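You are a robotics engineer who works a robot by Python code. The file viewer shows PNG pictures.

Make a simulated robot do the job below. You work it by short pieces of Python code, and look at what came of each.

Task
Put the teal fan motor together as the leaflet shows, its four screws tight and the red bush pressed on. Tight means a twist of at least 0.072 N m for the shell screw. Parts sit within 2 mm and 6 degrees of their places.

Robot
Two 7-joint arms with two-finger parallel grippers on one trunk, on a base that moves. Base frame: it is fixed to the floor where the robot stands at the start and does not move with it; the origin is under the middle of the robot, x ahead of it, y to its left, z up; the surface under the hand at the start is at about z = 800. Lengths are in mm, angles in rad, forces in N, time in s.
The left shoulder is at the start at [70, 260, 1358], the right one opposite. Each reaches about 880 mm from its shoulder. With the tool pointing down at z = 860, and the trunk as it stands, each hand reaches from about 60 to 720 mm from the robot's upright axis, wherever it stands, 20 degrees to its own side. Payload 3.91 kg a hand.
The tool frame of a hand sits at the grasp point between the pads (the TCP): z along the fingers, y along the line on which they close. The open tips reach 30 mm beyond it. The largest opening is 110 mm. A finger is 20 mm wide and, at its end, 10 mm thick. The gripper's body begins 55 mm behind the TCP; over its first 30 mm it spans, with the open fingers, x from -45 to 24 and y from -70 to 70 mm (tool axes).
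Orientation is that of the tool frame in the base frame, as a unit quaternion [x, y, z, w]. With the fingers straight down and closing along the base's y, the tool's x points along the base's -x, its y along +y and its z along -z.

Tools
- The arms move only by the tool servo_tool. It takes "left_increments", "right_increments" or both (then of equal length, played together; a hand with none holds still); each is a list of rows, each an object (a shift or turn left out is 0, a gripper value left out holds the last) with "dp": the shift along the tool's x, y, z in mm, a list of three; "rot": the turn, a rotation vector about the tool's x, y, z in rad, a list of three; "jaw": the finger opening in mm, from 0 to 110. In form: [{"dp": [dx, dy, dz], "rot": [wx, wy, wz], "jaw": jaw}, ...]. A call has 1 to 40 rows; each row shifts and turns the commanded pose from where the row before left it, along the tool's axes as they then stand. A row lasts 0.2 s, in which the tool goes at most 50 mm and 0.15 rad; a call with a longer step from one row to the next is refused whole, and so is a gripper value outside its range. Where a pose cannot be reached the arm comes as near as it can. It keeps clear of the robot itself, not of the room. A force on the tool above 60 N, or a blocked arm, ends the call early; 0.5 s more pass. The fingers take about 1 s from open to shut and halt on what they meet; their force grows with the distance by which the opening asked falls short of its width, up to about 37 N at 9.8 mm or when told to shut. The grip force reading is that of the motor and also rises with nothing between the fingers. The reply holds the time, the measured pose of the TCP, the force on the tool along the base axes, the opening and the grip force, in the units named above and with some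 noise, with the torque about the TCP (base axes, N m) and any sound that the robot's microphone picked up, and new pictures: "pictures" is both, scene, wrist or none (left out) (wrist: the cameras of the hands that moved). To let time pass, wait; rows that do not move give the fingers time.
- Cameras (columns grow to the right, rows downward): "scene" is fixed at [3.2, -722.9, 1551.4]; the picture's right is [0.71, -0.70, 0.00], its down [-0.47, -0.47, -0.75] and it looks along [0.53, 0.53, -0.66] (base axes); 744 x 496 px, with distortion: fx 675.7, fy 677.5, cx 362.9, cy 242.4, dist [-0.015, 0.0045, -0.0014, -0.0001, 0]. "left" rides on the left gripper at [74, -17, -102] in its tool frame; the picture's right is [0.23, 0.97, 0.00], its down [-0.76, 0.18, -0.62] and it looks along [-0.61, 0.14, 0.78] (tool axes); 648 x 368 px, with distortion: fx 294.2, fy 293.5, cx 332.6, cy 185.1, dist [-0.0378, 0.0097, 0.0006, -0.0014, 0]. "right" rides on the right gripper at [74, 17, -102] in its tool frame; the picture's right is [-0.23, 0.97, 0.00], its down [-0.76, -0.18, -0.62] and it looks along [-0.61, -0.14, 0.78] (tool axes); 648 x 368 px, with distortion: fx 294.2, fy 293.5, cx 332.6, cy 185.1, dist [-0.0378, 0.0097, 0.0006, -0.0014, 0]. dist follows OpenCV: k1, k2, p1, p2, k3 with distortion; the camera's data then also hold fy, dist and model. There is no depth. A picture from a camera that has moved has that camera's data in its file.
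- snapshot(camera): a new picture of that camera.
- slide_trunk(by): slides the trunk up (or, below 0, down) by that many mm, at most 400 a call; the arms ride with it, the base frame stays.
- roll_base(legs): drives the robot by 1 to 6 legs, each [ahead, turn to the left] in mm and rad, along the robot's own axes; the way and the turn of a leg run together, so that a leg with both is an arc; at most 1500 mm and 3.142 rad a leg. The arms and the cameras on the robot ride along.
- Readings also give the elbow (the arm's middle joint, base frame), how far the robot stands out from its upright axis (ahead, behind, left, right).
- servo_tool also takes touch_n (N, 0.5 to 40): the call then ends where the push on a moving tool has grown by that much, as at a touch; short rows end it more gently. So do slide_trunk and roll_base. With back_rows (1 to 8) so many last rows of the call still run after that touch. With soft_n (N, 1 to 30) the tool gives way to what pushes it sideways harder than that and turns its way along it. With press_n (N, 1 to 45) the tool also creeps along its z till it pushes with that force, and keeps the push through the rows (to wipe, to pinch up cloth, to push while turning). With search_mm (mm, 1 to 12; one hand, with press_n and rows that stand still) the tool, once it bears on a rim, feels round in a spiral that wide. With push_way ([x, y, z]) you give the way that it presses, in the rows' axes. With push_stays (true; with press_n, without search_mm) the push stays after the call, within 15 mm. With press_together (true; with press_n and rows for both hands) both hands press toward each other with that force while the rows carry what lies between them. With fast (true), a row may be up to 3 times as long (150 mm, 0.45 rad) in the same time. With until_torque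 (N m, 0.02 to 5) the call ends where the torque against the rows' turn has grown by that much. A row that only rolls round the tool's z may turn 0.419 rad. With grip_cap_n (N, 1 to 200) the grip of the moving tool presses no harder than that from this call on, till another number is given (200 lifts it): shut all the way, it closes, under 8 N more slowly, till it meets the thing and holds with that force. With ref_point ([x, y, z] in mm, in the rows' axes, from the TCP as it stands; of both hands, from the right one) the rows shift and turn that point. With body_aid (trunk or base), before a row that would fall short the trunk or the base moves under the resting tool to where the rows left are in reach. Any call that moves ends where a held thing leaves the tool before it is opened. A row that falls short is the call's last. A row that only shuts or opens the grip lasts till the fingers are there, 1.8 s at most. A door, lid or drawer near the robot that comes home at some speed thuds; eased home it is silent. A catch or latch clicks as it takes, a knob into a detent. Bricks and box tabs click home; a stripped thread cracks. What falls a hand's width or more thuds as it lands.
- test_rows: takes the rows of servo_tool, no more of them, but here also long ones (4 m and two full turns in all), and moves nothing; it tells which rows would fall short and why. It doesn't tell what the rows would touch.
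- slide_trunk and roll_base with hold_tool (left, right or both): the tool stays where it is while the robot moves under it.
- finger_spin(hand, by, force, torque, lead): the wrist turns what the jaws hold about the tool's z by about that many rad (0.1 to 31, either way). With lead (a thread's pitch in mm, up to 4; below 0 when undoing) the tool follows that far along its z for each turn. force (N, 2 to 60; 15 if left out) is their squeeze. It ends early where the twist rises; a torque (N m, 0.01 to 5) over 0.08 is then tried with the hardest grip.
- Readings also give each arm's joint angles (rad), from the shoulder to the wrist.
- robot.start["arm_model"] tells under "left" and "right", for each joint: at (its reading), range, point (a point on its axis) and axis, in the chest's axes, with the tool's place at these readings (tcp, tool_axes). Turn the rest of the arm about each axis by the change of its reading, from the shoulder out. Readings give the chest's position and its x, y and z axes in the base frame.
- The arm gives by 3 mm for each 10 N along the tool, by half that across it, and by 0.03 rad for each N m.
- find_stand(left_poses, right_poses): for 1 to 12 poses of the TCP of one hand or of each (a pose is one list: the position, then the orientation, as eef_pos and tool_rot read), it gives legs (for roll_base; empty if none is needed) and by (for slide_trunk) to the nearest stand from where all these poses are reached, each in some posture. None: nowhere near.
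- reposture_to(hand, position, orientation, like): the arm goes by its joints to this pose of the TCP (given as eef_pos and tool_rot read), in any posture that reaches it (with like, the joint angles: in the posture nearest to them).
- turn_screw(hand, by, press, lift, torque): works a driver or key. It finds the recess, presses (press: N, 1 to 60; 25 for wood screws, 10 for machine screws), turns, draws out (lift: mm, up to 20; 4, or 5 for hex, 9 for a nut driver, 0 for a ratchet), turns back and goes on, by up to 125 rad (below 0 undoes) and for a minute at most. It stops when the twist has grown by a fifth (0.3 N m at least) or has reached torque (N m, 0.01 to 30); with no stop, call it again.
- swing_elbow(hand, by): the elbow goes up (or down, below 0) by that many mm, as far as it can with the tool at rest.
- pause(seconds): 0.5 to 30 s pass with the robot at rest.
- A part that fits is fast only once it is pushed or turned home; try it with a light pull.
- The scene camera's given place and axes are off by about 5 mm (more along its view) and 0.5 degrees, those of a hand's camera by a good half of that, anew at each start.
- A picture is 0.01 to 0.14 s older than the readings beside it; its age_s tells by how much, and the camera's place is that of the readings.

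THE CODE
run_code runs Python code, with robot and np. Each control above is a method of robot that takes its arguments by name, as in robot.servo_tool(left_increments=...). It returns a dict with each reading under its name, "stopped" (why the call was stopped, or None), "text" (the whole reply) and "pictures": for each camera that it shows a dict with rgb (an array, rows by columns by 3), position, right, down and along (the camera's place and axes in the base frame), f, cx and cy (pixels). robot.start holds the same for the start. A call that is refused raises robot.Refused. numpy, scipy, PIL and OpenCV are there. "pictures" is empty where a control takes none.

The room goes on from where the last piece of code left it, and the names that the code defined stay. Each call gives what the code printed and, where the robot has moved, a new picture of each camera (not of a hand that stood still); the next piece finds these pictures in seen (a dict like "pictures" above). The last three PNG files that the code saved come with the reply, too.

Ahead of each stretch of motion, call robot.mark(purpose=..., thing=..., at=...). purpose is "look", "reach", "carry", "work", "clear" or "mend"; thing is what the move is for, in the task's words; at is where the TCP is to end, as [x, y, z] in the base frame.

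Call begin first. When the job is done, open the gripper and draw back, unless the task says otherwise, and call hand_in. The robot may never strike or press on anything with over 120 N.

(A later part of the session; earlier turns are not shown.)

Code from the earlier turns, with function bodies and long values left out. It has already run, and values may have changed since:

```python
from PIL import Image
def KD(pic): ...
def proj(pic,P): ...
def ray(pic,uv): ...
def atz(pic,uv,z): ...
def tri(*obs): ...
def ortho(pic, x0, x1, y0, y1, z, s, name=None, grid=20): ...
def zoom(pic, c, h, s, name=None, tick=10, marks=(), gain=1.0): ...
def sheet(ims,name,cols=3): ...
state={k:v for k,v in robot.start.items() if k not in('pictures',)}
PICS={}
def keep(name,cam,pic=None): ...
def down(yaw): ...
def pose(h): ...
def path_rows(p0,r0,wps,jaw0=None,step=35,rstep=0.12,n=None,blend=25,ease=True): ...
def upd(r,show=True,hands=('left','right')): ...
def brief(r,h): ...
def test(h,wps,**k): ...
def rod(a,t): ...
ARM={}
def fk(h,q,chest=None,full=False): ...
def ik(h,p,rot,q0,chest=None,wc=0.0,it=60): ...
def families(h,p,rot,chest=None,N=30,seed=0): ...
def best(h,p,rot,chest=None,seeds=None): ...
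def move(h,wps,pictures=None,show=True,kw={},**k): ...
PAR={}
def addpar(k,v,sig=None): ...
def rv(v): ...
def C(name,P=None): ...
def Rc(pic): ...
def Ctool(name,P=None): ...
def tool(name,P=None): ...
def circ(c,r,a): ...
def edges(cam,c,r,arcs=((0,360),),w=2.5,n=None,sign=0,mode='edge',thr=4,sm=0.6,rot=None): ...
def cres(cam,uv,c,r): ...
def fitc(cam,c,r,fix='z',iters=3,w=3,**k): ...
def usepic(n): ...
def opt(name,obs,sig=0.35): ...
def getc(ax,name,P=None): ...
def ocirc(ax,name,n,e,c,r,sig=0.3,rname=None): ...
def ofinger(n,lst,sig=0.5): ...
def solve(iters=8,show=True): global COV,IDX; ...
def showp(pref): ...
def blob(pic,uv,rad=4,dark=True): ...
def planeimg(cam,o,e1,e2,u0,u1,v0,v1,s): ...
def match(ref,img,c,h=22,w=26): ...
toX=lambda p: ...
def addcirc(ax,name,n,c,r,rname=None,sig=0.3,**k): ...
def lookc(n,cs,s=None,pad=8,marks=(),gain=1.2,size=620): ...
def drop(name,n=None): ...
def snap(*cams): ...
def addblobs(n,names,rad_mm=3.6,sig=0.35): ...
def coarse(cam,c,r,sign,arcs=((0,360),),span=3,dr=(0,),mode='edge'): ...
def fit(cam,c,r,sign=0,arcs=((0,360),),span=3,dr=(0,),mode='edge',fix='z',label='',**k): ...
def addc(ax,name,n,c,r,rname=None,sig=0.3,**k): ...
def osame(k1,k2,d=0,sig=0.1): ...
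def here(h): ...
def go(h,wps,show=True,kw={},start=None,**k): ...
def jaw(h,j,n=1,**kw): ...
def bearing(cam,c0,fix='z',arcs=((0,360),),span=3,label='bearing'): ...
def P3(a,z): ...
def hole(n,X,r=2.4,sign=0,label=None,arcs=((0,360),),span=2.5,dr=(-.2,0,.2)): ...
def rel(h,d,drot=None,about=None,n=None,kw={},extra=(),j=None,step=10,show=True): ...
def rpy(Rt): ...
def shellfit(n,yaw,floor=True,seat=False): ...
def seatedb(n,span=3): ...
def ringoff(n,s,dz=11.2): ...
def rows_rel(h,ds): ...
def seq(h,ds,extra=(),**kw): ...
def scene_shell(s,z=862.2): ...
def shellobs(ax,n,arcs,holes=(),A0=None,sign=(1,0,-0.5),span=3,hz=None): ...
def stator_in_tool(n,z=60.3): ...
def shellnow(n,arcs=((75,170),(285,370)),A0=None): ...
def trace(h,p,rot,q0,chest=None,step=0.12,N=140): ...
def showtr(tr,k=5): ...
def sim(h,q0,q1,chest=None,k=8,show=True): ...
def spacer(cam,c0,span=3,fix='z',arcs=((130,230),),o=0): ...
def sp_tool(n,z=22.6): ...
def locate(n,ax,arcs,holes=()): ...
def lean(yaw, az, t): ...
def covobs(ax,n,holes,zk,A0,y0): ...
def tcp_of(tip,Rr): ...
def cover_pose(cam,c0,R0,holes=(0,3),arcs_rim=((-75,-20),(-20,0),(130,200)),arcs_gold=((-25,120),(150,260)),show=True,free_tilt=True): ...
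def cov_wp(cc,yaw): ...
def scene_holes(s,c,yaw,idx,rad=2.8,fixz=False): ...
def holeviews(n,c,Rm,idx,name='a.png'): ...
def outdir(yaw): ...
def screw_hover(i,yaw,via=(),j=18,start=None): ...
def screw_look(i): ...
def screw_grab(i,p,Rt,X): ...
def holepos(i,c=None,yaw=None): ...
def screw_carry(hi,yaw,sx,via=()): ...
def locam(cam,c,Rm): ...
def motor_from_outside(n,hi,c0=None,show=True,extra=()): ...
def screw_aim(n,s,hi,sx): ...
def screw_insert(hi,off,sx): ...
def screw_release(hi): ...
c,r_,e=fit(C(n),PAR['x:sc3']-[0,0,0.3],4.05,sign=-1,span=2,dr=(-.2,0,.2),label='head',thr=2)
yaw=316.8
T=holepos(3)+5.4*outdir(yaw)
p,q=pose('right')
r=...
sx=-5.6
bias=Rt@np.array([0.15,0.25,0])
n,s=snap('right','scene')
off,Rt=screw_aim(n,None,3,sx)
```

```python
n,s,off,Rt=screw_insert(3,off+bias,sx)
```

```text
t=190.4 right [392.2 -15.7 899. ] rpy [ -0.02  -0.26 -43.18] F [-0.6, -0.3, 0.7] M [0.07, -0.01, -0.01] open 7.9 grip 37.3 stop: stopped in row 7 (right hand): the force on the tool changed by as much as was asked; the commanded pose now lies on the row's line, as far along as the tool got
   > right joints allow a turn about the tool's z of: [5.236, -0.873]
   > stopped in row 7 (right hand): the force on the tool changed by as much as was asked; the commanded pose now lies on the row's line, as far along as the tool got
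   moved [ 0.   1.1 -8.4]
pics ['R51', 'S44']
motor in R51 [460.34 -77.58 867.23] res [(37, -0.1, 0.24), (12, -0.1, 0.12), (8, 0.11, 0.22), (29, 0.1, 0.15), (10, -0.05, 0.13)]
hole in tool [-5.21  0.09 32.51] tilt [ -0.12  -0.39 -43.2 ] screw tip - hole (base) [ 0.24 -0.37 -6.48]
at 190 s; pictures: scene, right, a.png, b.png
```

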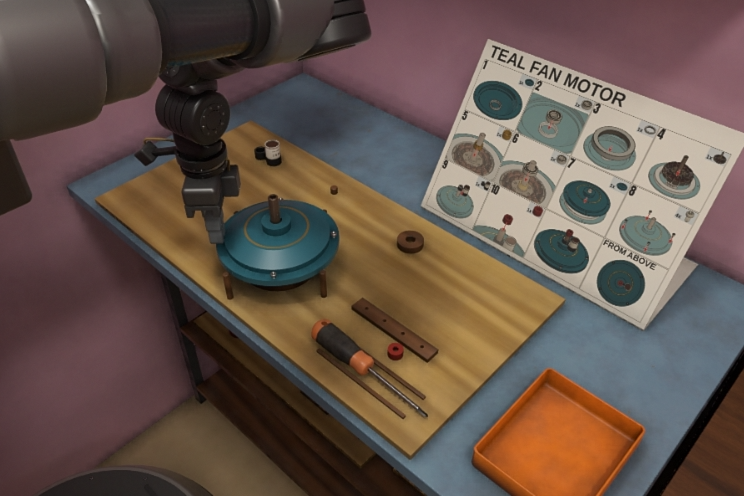

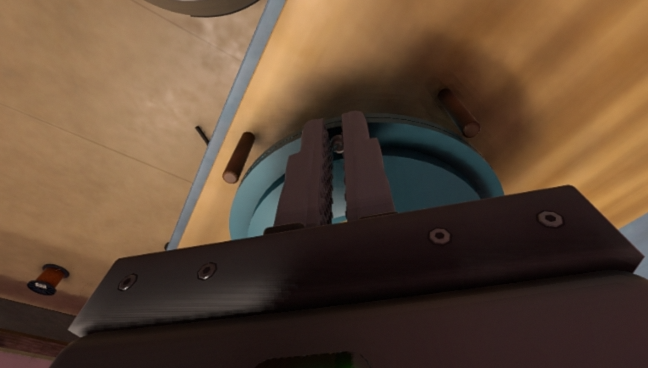

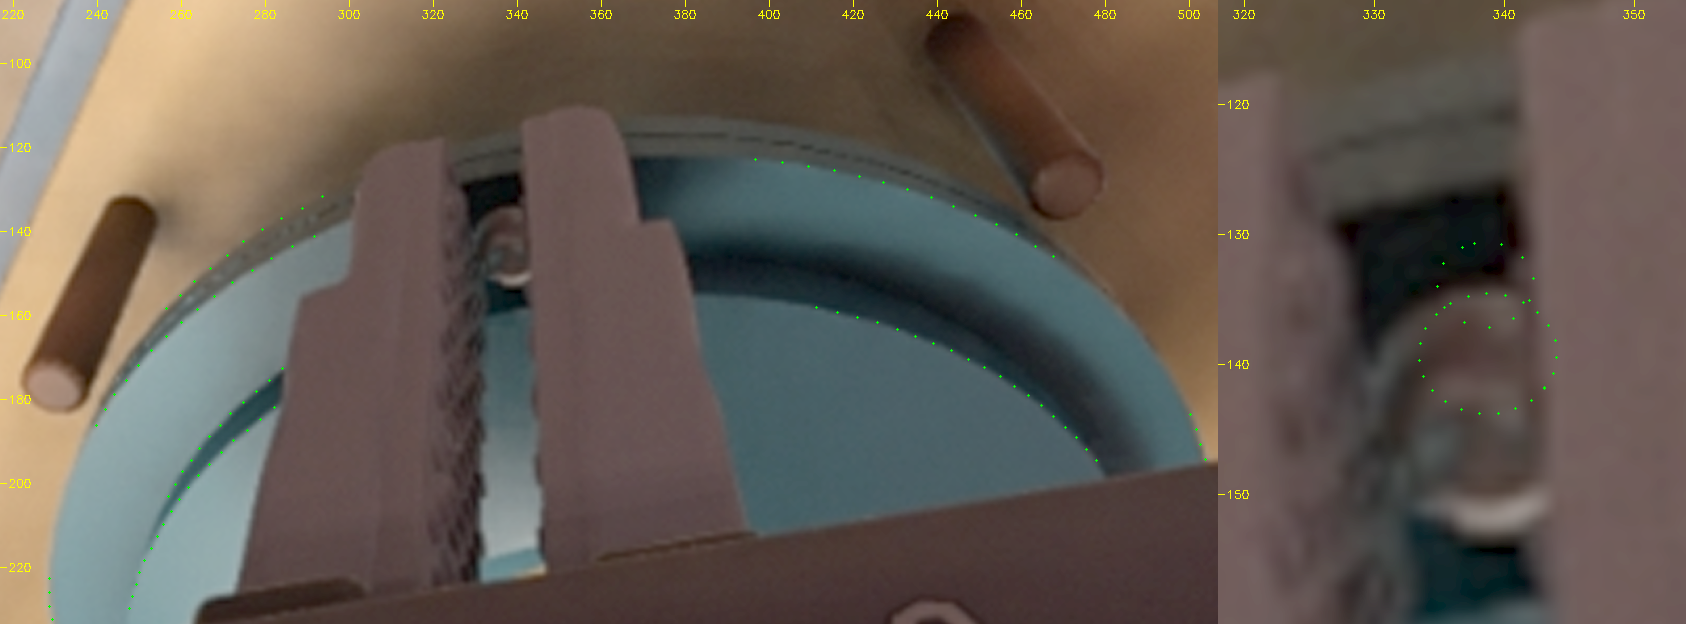

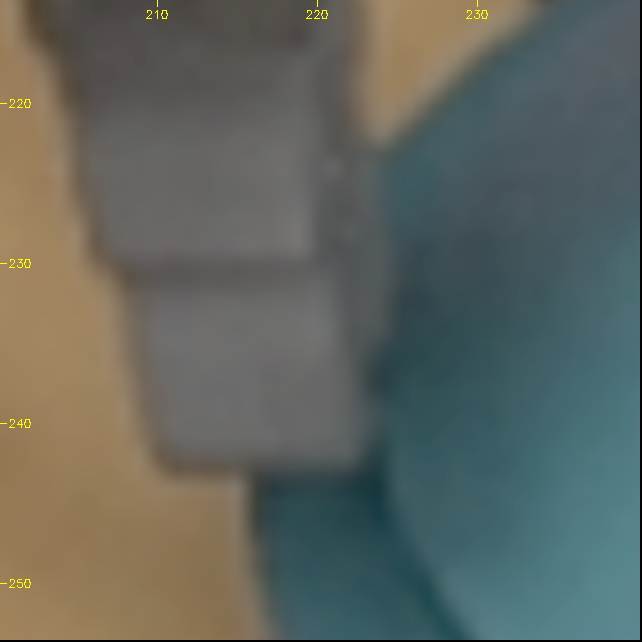

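```python
screw_release(3)
s=snap('scene')
ims=[zoom(PICS[s],(370,368),(70,60),7,gain=1.3)]
Image.fromarray(ims[0]).save('a.png')
import inspect
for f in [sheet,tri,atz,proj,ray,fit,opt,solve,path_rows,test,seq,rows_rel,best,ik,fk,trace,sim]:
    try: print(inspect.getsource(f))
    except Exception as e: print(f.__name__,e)
```

```text
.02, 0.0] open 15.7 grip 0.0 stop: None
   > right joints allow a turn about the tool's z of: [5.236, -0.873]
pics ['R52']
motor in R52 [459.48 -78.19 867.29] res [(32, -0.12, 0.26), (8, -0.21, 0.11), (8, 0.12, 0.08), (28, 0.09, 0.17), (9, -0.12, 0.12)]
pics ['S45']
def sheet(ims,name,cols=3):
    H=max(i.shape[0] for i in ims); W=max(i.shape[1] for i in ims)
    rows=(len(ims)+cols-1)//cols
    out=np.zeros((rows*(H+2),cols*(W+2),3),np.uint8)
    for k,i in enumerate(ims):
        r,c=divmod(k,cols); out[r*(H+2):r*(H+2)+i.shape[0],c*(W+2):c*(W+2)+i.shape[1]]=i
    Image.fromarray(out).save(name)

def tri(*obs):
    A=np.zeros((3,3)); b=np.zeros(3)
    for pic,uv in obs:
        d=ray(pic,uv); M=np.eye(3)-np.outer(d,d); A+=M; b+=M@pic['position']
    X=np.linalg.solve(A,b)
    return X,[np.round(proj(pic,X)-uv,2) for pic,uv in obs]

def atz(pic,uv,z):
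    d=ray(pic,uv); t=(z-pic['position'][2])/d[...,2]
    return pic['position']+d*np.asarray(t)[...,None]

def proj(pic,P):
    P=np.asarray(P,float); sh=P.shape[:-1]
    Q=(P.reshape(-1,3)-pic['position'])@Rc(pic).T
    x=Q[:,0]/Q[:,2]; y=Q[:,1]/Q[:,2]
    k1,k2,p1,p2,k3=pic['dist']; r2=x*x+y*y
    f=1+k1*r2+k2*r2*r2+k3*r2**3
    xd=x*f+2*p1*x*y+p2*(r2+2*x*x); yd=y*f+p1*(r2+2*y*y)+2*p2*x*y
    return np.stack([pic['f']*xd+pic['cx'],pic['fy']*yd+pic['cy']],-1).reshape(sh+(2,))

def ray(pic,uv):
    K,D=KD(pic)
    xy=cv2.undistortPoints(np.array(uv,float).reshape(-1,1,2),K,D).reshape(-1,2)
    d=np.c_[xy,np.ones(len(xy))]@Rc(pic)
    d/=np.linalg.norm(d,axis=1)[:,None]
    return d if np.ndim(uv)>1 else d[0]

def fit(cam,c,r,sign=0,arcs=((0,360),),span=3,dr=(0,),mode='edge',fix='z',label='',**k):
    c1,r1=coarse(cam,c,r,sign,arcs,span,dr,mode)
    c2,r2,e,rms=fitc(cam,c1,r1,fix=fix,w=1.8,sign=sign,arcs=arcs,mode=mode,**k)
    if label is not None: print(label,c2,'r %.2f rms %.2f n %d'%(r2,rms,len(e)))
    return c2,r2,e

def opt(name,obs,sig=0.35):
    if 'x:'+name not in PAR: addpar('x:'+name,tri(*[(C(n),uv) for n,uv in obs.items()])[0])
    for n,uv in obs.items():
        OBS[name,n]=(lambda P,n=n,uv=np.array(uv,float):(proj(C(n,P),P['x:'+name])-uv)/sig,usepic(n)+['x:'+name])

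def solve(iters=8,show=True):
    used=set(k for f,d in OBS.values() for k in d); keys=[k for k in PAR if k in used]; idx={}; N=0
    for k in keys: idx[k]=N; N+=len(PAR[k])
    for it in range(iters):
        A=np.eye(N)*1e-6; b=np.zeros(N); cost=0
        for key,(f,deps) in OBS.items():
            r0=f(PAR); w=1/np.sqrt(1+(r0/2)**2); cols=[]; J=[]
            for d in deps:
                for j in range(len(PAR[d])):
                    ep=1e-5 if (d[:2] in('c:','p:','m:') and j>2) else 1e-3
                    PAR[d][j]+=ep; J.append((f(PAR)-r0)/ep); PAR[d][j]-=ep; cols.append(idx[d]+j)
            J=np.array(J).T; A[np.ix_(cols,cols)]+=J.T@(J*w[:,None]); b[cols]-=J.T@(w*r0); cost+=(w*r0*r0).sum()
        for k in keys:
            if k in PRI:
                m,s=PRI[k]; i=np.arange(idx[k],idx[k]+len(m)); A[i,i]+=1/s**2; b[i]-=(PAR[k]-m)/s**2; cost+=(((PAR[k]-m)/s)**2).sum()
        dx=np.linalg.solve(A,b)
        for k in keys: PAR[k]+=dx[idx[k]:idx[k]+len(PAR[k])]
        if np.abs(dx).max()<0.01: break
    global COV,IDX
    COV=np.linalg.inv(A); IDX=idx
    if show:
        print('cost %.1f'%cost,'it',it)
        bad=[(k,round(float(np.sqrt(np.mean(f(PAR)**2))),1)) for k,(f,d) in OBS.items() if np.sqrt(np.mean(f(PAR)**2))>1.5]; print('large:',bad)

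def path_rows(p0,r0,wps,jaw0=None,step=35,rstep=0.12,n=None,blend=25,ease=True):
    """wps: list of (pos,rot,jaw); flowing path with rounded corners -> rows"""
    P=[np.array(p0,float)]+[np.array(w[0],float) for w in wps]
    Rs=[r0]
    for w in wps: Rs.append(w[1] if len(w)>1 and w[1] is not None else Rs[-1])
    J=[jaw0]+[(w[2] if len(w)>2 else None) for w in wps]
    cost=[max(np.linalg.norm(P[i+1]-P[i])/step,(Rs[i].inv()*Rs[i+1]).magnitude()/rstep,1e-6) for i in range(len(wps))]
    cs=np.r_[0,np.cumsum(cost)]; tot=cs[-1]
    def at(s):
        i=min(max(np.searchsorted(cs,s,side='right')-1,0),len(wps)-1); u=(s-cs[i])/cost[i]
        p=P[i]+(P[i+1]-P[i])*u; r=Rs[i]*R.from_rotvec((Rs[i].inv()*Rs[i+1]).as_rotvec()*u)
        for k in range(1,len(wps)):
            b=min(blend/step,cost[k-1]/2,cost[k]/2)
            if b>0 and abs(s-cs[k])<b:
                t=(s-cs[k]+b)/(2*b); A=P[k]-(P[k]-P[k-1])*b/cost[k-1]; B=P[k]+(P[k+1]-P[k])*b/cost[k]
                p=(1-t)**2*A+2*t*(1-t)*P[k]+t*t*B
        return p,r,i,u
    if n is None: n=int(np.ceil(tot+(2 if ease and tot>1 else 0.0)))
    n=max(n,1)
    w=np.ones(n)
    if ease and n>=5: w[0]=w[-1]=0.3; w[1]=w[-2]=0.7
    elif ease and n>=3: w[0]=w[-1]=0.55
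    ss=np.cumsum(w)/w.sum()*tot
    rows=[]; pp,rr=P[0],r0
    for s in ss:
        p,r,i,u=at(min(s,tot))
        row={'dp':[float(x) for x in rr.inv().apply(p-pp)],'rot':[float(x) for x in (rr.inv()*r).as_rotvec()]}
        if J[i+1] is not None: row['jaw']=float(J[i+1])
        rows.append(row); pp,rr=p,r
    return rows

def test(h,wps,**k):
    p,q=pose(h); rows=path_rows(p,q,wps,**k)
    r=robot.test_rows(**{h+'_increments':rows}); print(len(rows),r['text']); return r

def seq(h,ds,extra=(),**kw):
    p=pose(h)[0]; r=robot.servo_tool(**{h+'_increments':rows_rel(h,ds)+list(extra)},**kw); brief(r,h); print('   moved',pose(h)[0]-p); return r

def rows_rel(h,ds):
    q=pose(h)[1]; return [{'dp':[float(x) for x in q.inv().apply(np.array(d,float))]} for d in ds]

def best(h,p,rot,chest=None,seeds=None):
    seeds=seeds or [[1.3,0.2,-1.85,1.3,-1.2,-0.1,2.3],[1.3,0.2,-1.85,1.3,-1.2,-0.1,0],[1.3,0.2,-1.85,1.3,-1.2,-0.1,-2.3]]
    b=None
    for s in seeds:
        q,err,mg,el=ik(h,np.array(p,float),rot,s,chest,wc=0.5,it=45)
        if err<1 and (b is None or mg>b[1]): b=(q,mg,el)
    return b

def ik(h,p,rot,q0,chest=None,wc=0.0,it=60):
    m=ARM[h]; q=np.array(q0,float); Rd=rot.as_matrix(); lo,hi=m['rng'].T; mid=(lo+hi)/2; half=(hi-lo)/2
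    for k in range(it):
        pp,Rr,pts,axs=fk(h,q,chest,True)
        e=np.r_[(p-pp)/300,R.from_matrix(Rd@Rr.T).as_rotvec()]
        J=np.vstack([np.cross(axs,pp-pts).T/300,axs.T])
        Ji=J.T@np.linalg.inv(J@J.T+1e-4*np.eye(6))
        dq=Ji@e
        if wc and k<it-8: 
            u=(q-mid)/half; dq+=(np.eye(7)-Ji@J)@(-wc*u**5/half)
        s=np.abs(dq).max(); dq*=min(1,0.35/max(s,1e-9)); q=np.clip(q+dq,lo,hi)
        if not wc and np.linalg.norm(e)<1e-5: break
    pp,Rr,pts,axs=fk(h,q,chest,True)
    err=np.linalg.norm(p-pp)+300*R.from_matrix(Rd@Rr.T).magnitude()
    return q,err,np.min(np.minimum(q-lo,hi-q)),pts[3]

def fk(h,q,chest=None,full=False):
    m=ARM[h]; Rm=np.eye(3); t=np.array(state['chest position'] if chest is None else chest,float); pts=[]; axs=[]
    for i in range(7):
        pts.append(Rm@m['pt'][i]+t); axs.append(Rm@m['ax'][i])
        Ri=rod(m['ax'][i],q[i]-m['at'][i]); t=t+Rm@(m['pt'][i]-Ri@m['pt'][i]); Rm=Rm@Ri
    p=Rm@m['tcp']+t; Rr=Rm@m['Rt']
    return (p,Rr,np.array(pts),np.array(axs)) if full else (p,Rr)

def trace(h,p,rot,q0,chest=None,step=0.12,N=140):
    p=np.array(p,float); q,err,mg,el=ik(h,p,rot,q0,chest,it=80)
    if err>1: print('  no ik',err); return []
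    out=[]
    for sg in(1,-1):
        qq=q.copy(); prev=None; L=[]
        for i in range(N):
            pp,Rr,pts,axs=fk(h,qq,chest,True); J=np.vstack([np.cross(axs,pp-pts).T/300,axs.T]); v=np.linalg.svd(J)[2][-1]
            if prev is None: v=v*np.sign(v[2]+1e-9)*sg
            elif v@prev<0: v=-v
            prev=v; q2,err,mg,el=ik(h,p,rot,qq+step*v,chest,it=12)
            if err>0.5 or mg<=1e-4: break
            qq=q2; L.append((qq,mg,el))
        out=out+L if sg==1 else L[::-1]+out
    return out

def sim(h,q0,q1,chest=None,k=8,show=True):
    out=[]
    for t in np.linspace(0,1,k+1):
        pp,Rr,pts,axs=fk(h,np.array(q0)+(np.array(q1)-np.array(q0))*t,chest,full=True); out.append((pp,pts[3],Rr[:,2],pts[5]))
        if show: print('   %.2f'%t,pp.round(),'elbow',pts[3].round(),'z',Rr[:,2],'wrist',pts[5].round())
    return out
at 192 s; pictures: scene, right, b.png, a.png
```

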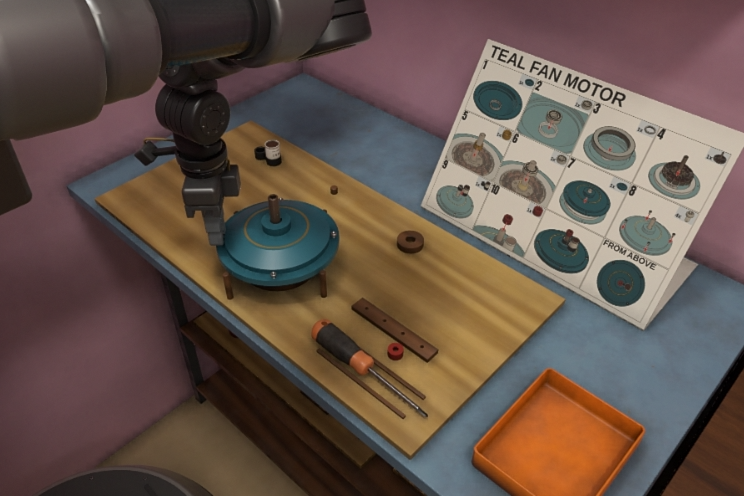

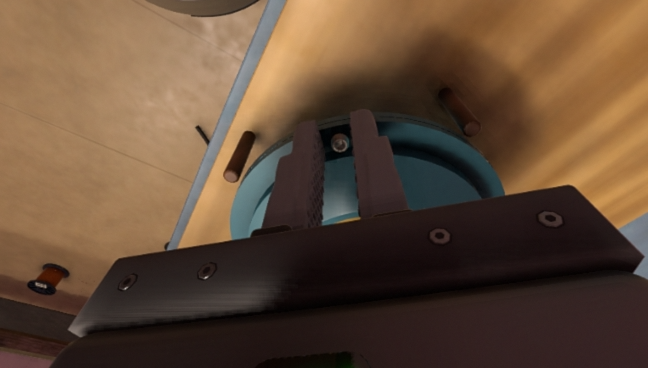

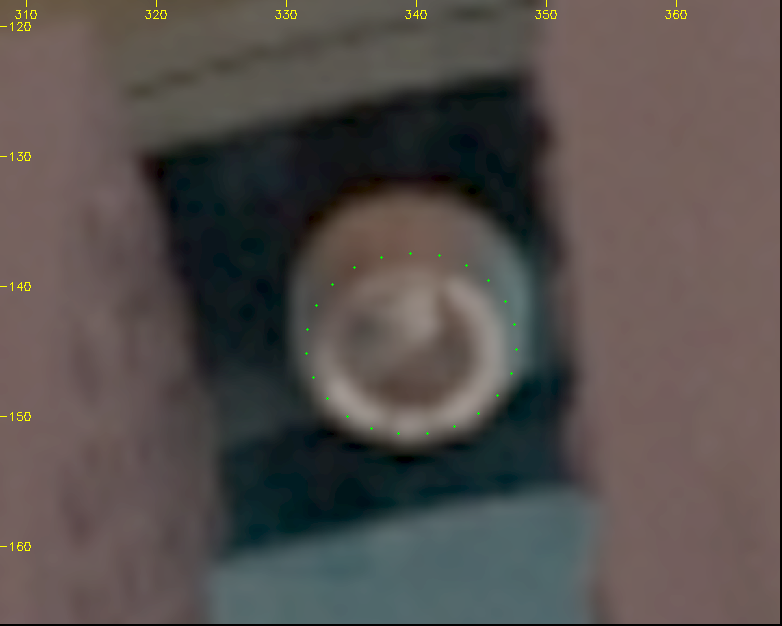

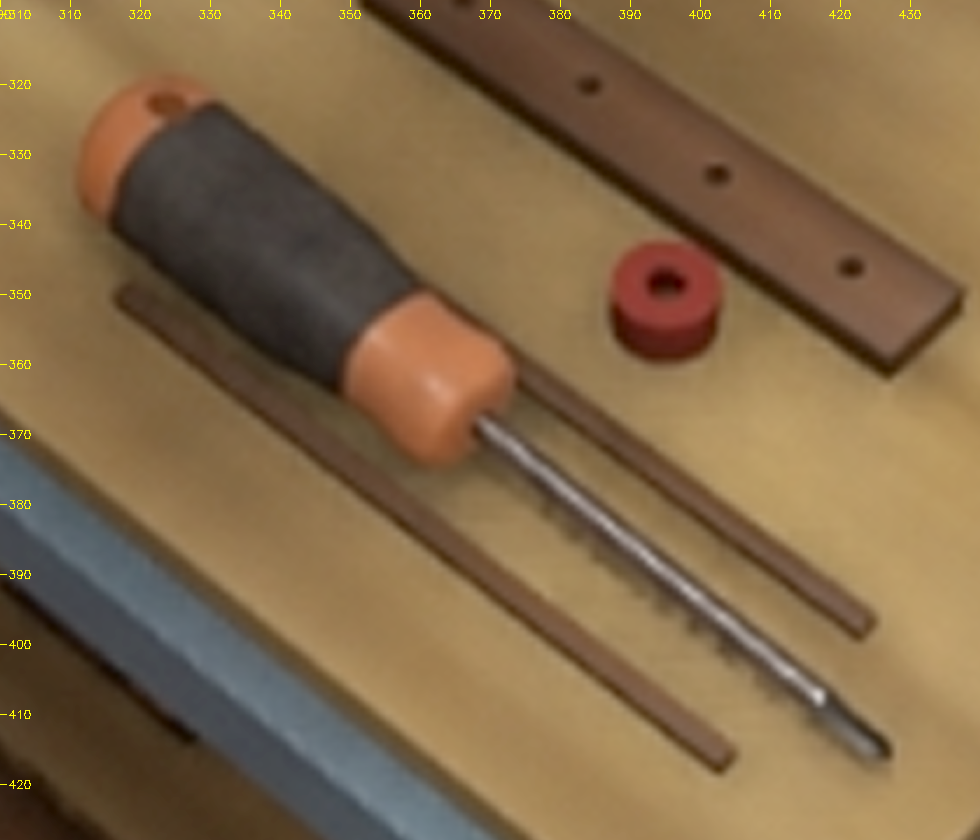

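```python
A0=np.array([405,-215,828.]); B0=np.array([405,-425,828.])
for n in PICS:
    if n[0]=='S': continue
    try: cam=C(n)
    except Exception as e: continue
    ua,ub=proj(cam,A0),proj(cam,B0); da=(A0-cam['position'])@cam['along']; db=(B0-cam['position'])@cam['along']
    ia=da>0 and 0<ua[0]<648 and 0<ua[1]<368; ib=db>0 and 0<ub[0]<648 and 0<ub[1]<368
    if ia or ib: print(n,cam['position'].round(),ua.round() if ia else None,ub.round() if ib else None)
sheet([PICS[n]['rgb'] for n in ['R24','R25','R32','L17','L18','L19','L4','L6','R39']],'a.png',3)
```

```text
_right [ 354.   46. 1015.] [234. 257.] [179. 333.]
R24 [ 448. -347. 1066.] [464.  85.] None
_left [ 641.  184. 1198.] [276. 245.] [312. 299.]
L4 [ 397.  -39. 1094.] [176.  90.] [ 57. 183.]
L5 [ 396.  -37. 1084.] [171.  96.] [ 51. 190.]
L6 [ 395.  -39. 1007.] [126. 139.] None
L7 [308.  52. 975.] [131. 278.] [ 17. 333.]
L8 [307.  53. 945.] [111. 312.] None
L9 [307.  53. 945.] [110. 312.] None
L10 [ 395.  -36. 1088.] [173.  94.] [ 54. 186.]
L11 [ 396.  -38. 1080.] [170.  98.] [ 48. 192.]
L12 [ 395.  -38. 1019.] [137. 133.] [  8. 235.]
L17 [ 489.  -66. 1098.] [457. 172.] [638. 170.]
L18 [ 490.  -66. 1042.] [490. 193.] None
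L19 [ 489.  -67. 1041.] [489. 193.] None
L20 [ 641.  184. 1198.] [277. 245.] [312. 299.]
R25 [ 421. -291.  966.] [500.  40.] None
R26 [ 421. -292.  952.] [517.  49.] None
R27 [ 421. -292.  951.] [517.  50.] None
R28 [ 339. -185. 1015.] [226.  38.] None
R29 [ 339. -187. 1009.] [227.  41.] None
R30 [ 339. -186. 1001.] [221.  44.] None
R31 [ 340. -188. 1001.] [224.  45.] None
R32 [ 527. -345.  967.] [374. 253.] None
R33 [ 530. -345.  952.] [380. 272.] None
R34 [ 529. -344.  952.] [379. 271.] None
R35 [ 570. -199. 1011.] [553. 105.] None
R36 [ 566. -200. 1010.] [551. 103.] None
R37 [ 567. -198. 1002.] [560. 108.] None
R38 [ 567. -199. 1002.] [559. 108.] None
R39 [ 552. -272.  966.] [110. 156.] [391. 276.]
R40 [ 551. -272.  952.] [ 94. 171.] [395. 293.]
R41 [ 549. -271.  952.] [ 95. 168.] [397. 292.]
R42 [ 581.   32. 1012.] [429. 282.] [536. 329.]
R43 [ 581.   32. 1011.] [430. 282.] [537. 329.]
R44 [ 583.   31. 1001.] [430. 291.] [539. 337.]
R45 [ 583.   31. 1001.] [430. 291.] [539. 337.]
R46 [ 458. -279.  964.] None [176. 199.]
R47 [ 461. -279.  953.] None [161. 210.]
R48 [ 460. -280.  952.] None [162. 211.]
R49 [ 354.   46. 1015.] [234. 257.] [179. 333.]
R50 [ 351.   45. 1010.] [235. 262.] [180. 337.]
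R51 [ 352.   45. 1001.] [233. 267.] [177. 341.]
R52 [ 351.   43. 1002.] [234. 266.] [178. 341.]
at 192 s; pictures: a.png
```

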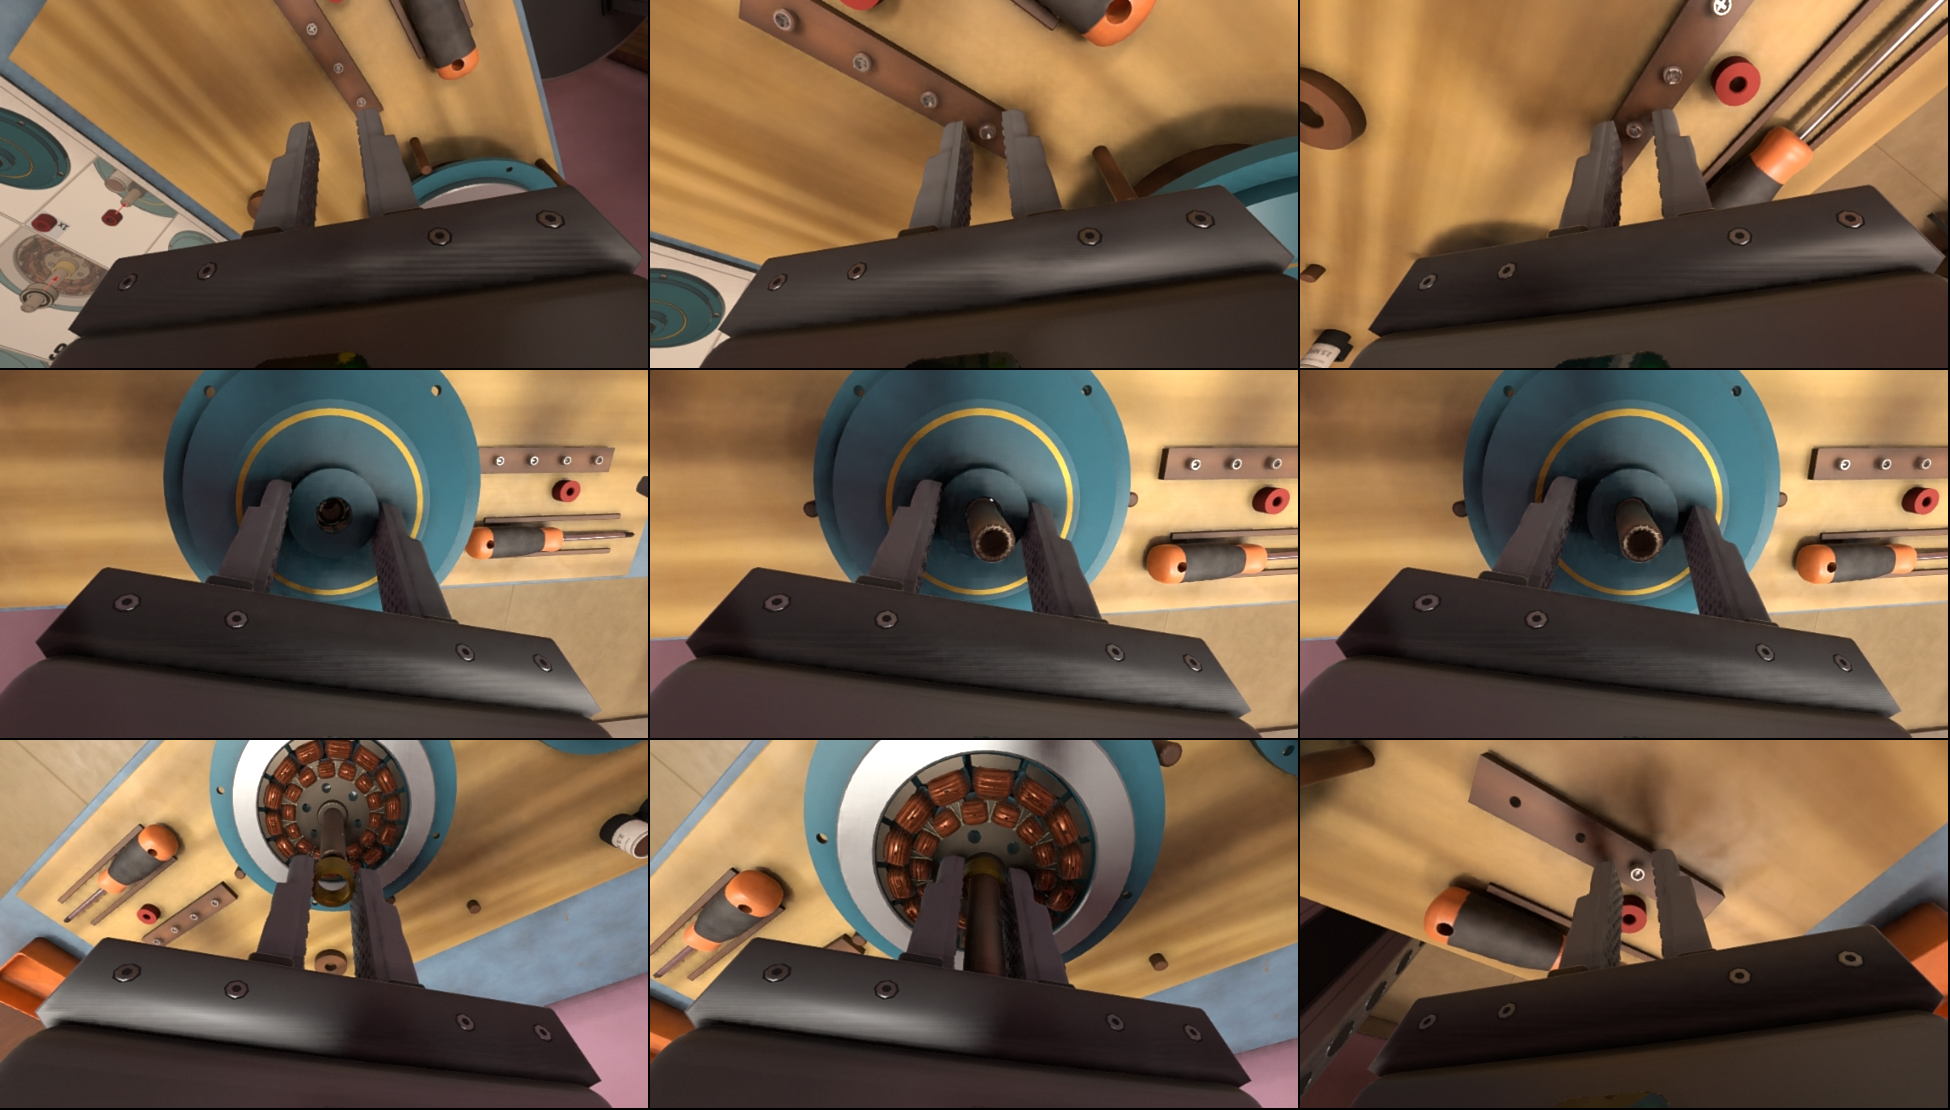

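```python
sheet([zoom(PICS['R46'],(190,110),(60,110),4,gain=1.2),zoom(PICS['L17'],(550,170),(100,40),6,gain=1.2)],'a.png',2)
sheet([zoom(PICS['R39'],(195,185),(85,55),5,gain=1.2),zoom(PICS['R24'],(440,42),(55,45),6,gain=1.2),zoom(PICS['L4'],(120,132),(70,55),6,gain=1.2),zoom(PICS['R32'],(520,105),(130,105),3,gain=1.2)],'b.png',2)
```

```text
at 192 s; pictures: b.png
```

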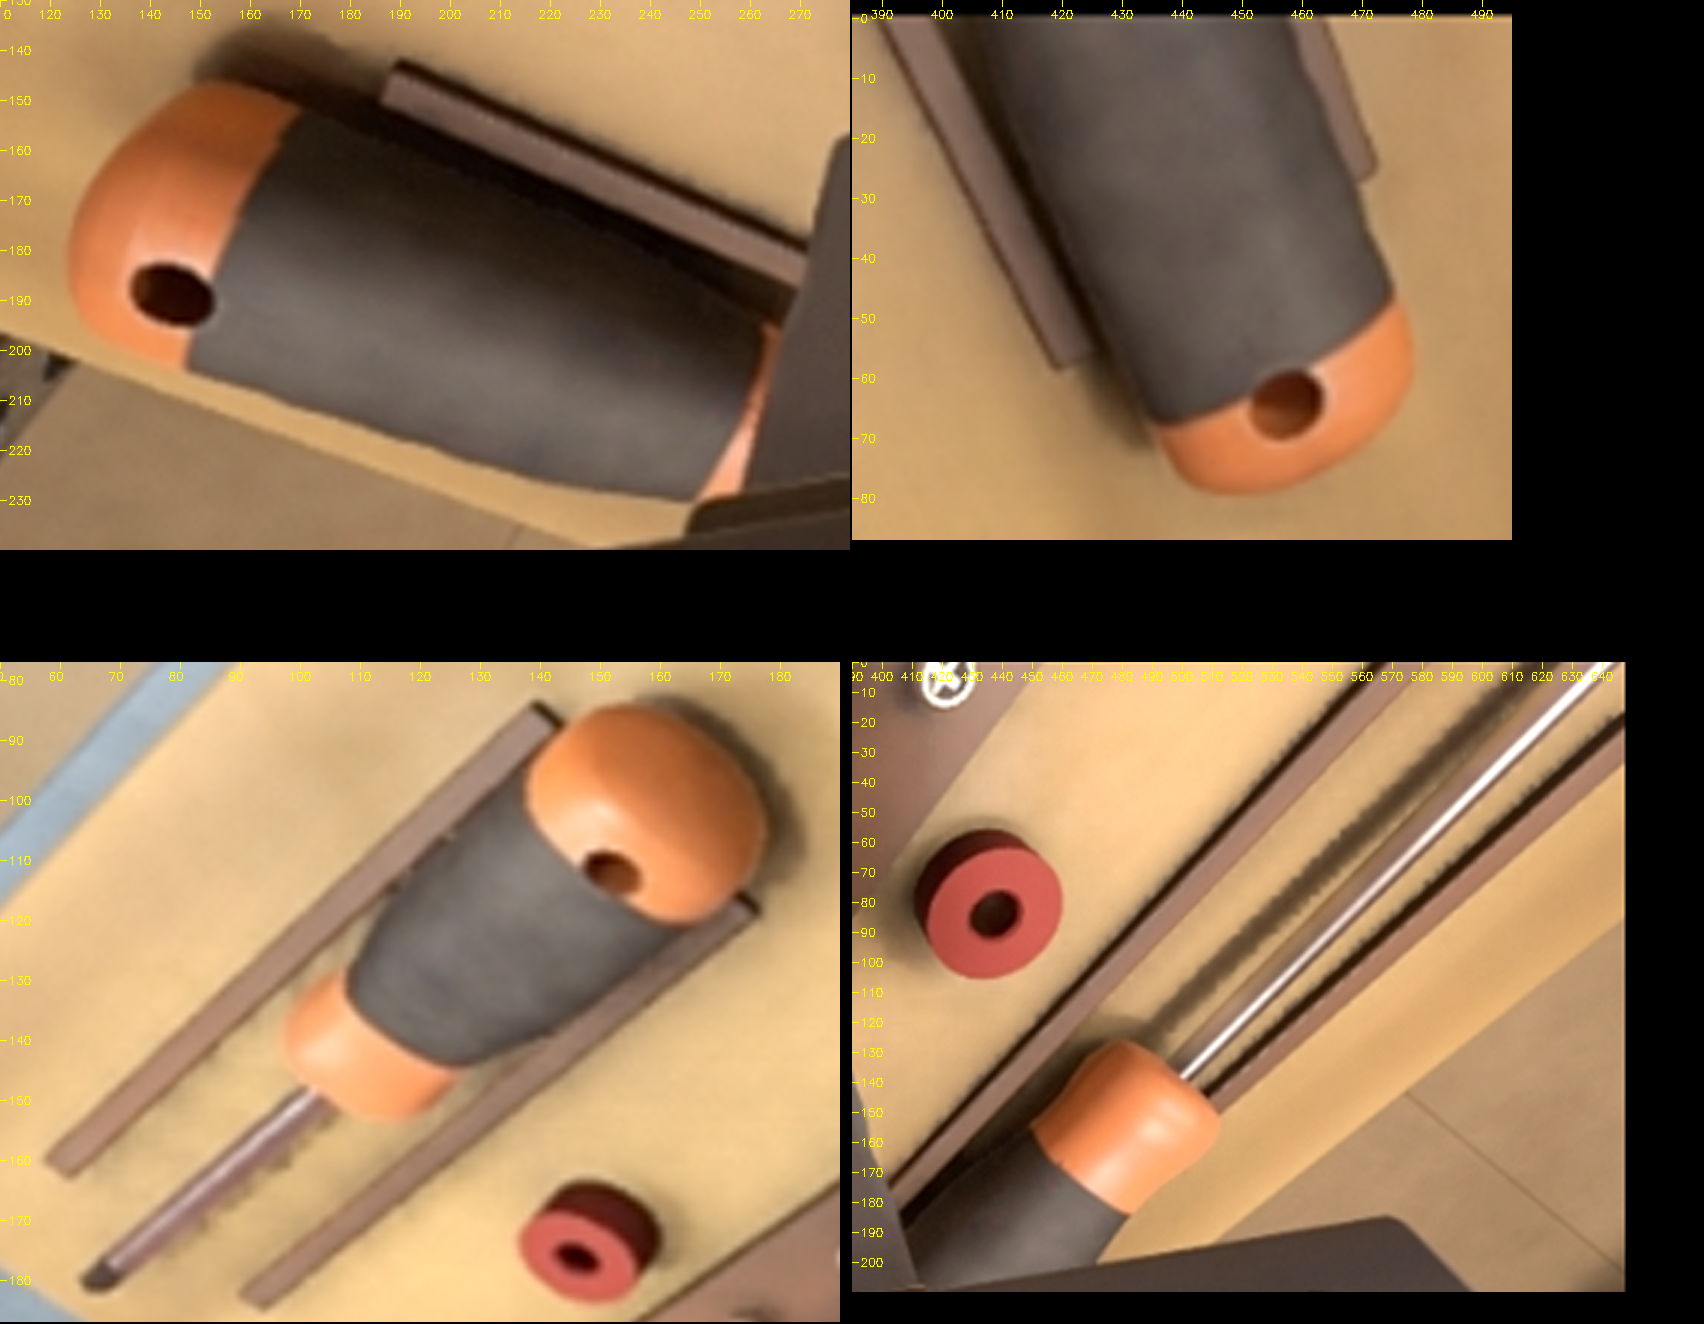

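View /workdir/runs/start0/a.png

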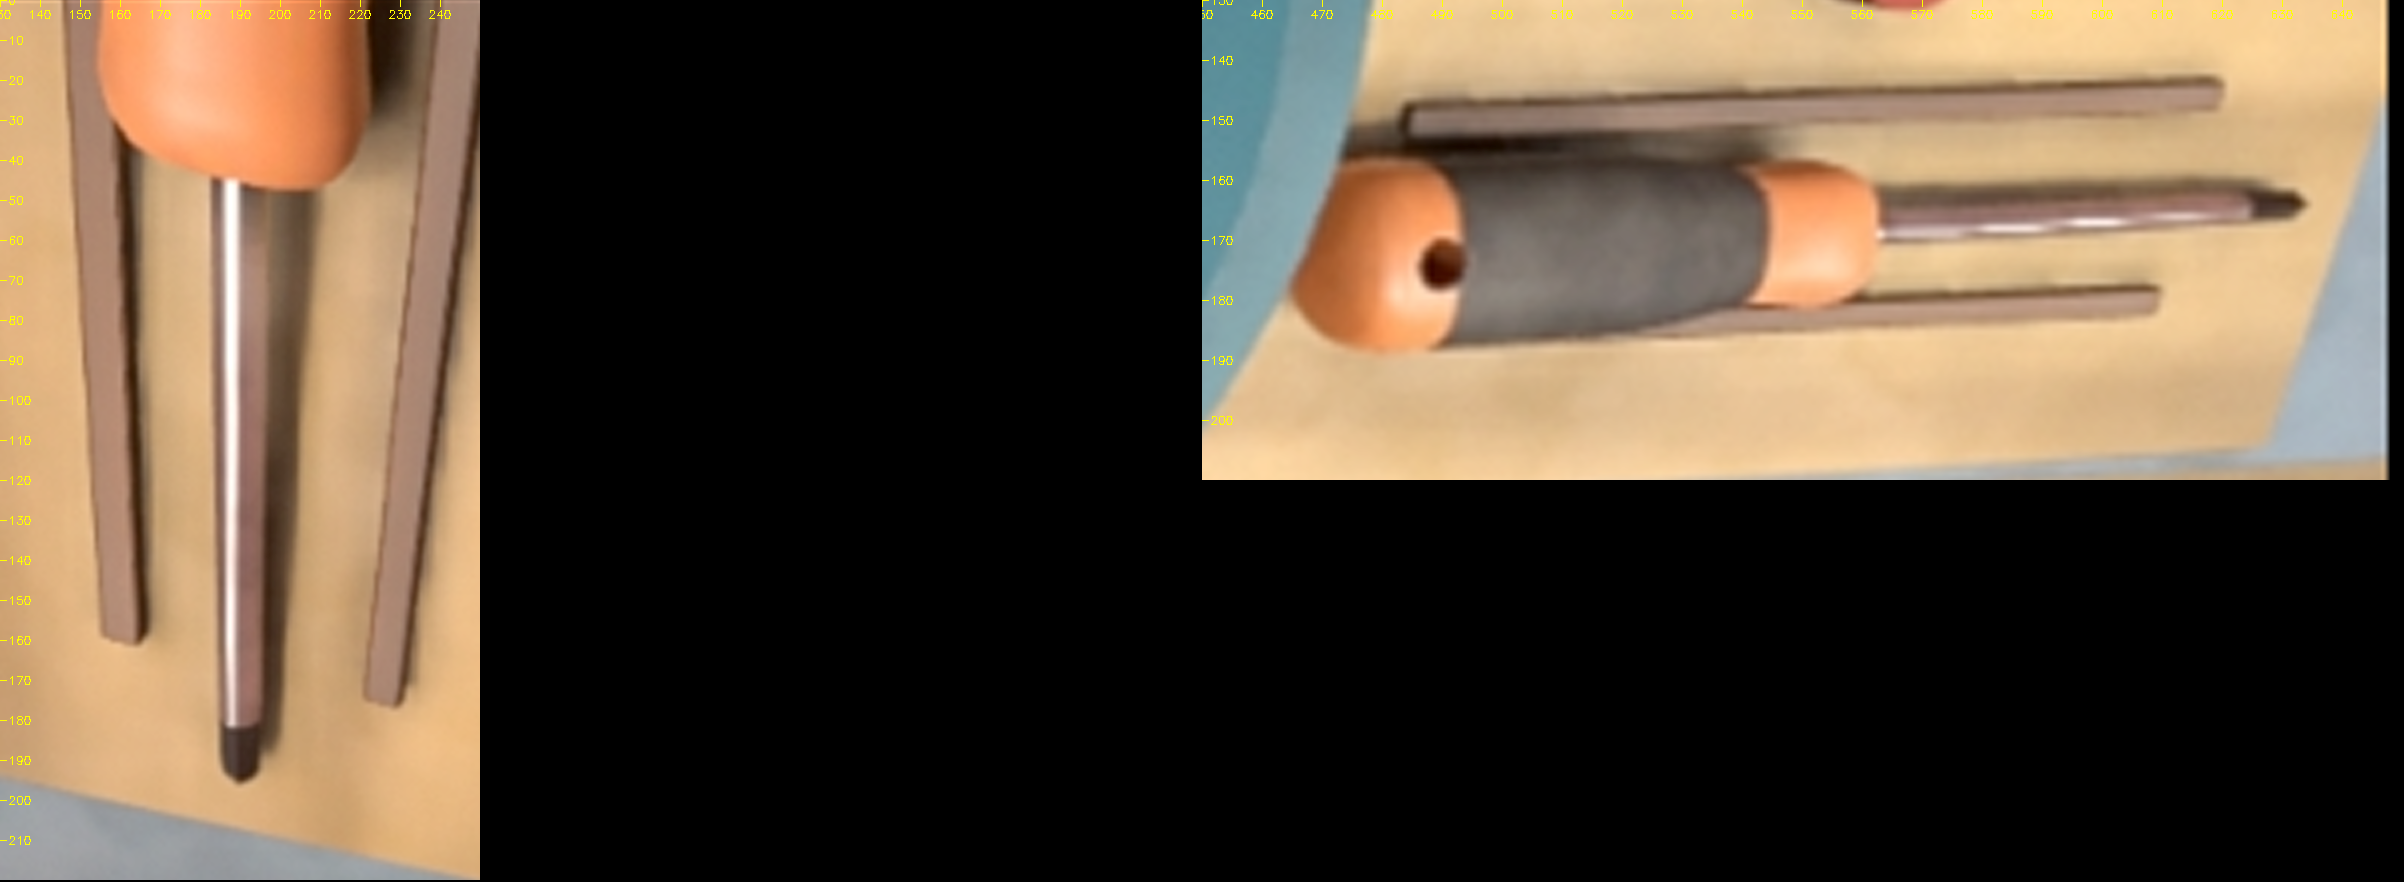

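```python
def T3(**o): 
    X,res=tri(*[(C(n),np.array(uv,float)) for n,uv in o.items()]); print(X,[list(r) for r in res]); return X
tip=T3(R46=(190,195.3),L17=(634,164),S45=(427.3,415.5))
hh=T3(R39=(144.5,188.7),R24=(457.5,64.3),L17=(490,174),S45=(323.8,322.8),L4=(152,112))
blk=T3(R46=(190,181),L17=(624.8,164.5),S45=(418.5,408.3))
print('rail far end (x small), top'); T3(R46=(159.8,160),L17=(609.5,180),S45=(403.5,416.3),L4=(59.8,161.3))
print('rail far end (x large), top'); T3(R46=(225.5,175.5),L17=(620,145.5),S45=(423.8,397.3),L4=(92,183.5))
print('rail near end (x large), top'); T3(R39=(187.5,147.5),L17=(485,150.2),R24=(422.5,57.2))
# silhouette points of the handle
sil={'R39':[(155,146),(170,151),(147.5,204),(180,214),(200,221),(215,226),(235,229.5),(248,230),(124,182),(128,167),(138,155),(127,195),(135,200)],
 'L17':[(480,156.3),(500,156.5),(520,156.5),(540,157.8),(550,157),(480,188.5),(500,187.2),(520,185),(530,183),(541,180.3),(550,181),(465,178),(562.5,168)],
 }
for n in ['R39','L17','R24','L4','S45','R46','R32']:
    print(n,C(n)['position'].round())
```

```text
[ 409.5  -430.94  816.94] [[np.float64(-0.02), np.float64(1.08)], [np.float64(-0.38), np.float64(-0.32)], [np.float64(-0.44), np.float64(0.13)]]
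[ 406.99 -241.04  842.54] [[np.float64(0.18), np.float64(0.27)], [np.float64(-0.43), np.float64(0.47)], [np.float64(-0.04), np.float64(0.14)], [np.float64(-0.08), np.float64(0.12)], [np.float64(-0.03), np.float64(0.03)]]
[ 409.28 -416.75  818.6 ] [[np.float64(-0.43), np.float64(1.02)], [np.float64(-0.77), np.float64(-0.18)], [np.float64(-0.05), np.float64(-0.06)]]
rail far end (x small), top
[ 389.5  -409.46  814.11] [[np.float64(0.29), np.float64(0.49)], [np.float64(-0.71), np.float64(-0.12)], [np.float64(0.08), np.float64(-0.15)], [np.float64(-0.58), np.float64(-0.03)]]
rail far end (x large), top
[ 429.51 -408.39  813.88] [[np.float64(-0.07), np.float64(0.6)], [np.float64(-0.7), np.float64(0.08)], [np.float64(0.05), np.float64(-0.08)], [np.float64(-0.07), np.float64(0.08)]]
rail near end (x large), top
[ 424.19 -249.24  814.86] [[np.float64(-0.16), np.float64(0.0)], [np.float64(-0.04), np.float64(0.16)], [np.float64(-0.28), np.float64(0.0)]]
R39 [ 552. -272.  966.]
L17 [ 489.  -66. 1098.]
R24 [ 448. -347. 1066.]
L4 [ 397.  -39. 1094.]
S45 [   6. -725. 1548.]
R46 [ 458. -279.  964.]
R32 [ 527. -345.  967.]
at 192 s; pictures: none, as the robot has not moved
```

```python
print({k:state[k] for k in state if 'joint' in k or 'chest' in k or 'elbow' in k})
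print(ARM['left']['rng'].T); print(ARM['right']['rng'].T)
qL=np.array(state['left_joints']) if 'left_joints' in state else None
print([k for k in state])
p,q=pose('left')
for hi in range(4):
    H=holepos(hi); T=P3(H,1065)
    r=robot.test_rows(left_increments=path_rows(p,q,[(P3(H,1130),down(-150)),(T,down(-150))]))
    print(hi,T,r['text'][:300])
    b=best('left',T,down(-150)); print('   ',b)
```

```text
{'left_joint angles': [1.765, 0.101, -2.002, 1.162, -1.264, 0.342, 0.552], 'left_elbow': [445.0, 267.7, 1417.0], 'right_joint angles': [1.4, -0.042, -2.08, 1.709, -1.098, -0.239, -2.22], 'right_elbow': [437.0, -218.3, 1277.8], 'chest position': [0.2, -0.8, 1356.3], 'chest axes': [[1.0, 0.0, -0.0002], [0.0, 1.0, 0.0], [0.0002, 0.0, 1.0]], "right joints allow a turn about the tool's z of": [5.236, -0.873], "left joints allow a turn about the tool's z of": [3.84, -2.443]}
[[-1.15 -0.4  -2.57  0.03 -1.47 -2.01 -3.  ]
 [ 2.97  2.57  2.57  2.51  1.47  2.01  3.  ]]
[[-1.15 -0.4  -2.57  0.03 -1.47 -2.01 -3.  ]
 [ 2.97  2.57  2.57  2.51  1.47  2.01  3.  ]]
['stopped', 'text', 'time_s', 'left_eef_pos', 'left_tool_rot', 'left_force', 'left_moment', 'left_opening', 'left_grasp_force', 'left_joint angles', 'left_elbow', 'right_eef_pos', 'right_tool_rot', 'right_force', 'right_moment', 'right_opening', 'right_grasp_force', 'right_joint angles', 'right_elbow', 'trunk travel left (down, up)', 'robot x, y, heading', 'stands out', 'chest position', 'chest axes', 'arm_model', "right joints allow a turn about the tool's z of", 'stopped in row 7 (right hand)', 'left_mean force', 'right_mean force', 'stopped in row 6 (right hand)', 'stopped in row 5 (right hand)', "left joints allow a turn about the tool's z of", 'left hand out of reach, approached as far as the arm can', 'stopped in row 22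 (left hand)', 'stopped in row 5 (left hand)', 'the left tool went since the first touch', 'stopped in row 8 (right hand)', 'stopped in row 9 (right hand)', 'stopped in row 4 (right hand)']
0 [ 518.61  -15.11 1065.  ] every row is in reach
    (array([ 1.79, -0.11, -2.04,  1.44, -1.1 ,  0.27,  0.51]), np.float64(0.29324375862904034), array([ 437.56,  191.37, 1422.09]))
1 [ 522.49 -136.61 1065.  ] left hand would fall short: row 9, 10 (row 9: joint 2 at its end (1 is at the shoulder); short by 8.0 mm and 0.017 rad; no clear posture reaches the last pose from here; it does with the tool turned by [-0.244, 0.07, 0.0] rad about the base axes; with body_aid the robot looks for a place from which 
    None
2 [ 400.99 -140.49 1065.  ] left hand would fall short: row 6, 7, 8, 9, 10, 11, 12 (row 6: the arm would meet the other arm; short by 6.0 mm and 0.017 rad; no clear posture reaches the last pose from here; with body_aid the robot looks for a place from which the rows are in reach)
    None
3 [ 397.11  -18.99 1065.  ] left hand would fall short: row 6, 7, 8, 9, 10 (row 6: the arm would meet the other arm; short by 20.0 mm and 0.035 rad; the last pose is in reach with the trunk moved by -250.0 mm; with body_aid the robot looks for a place from which the rows are in reach)
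    (array([ 1.83, -0.11, -1.98,  1.9 , -1.07,  0.1 ,  0.94]), np.float64(0.2868385061736356), array([ 433.59,  188.17, 1438.7 ]))
at 192 s; pictures: scene
```

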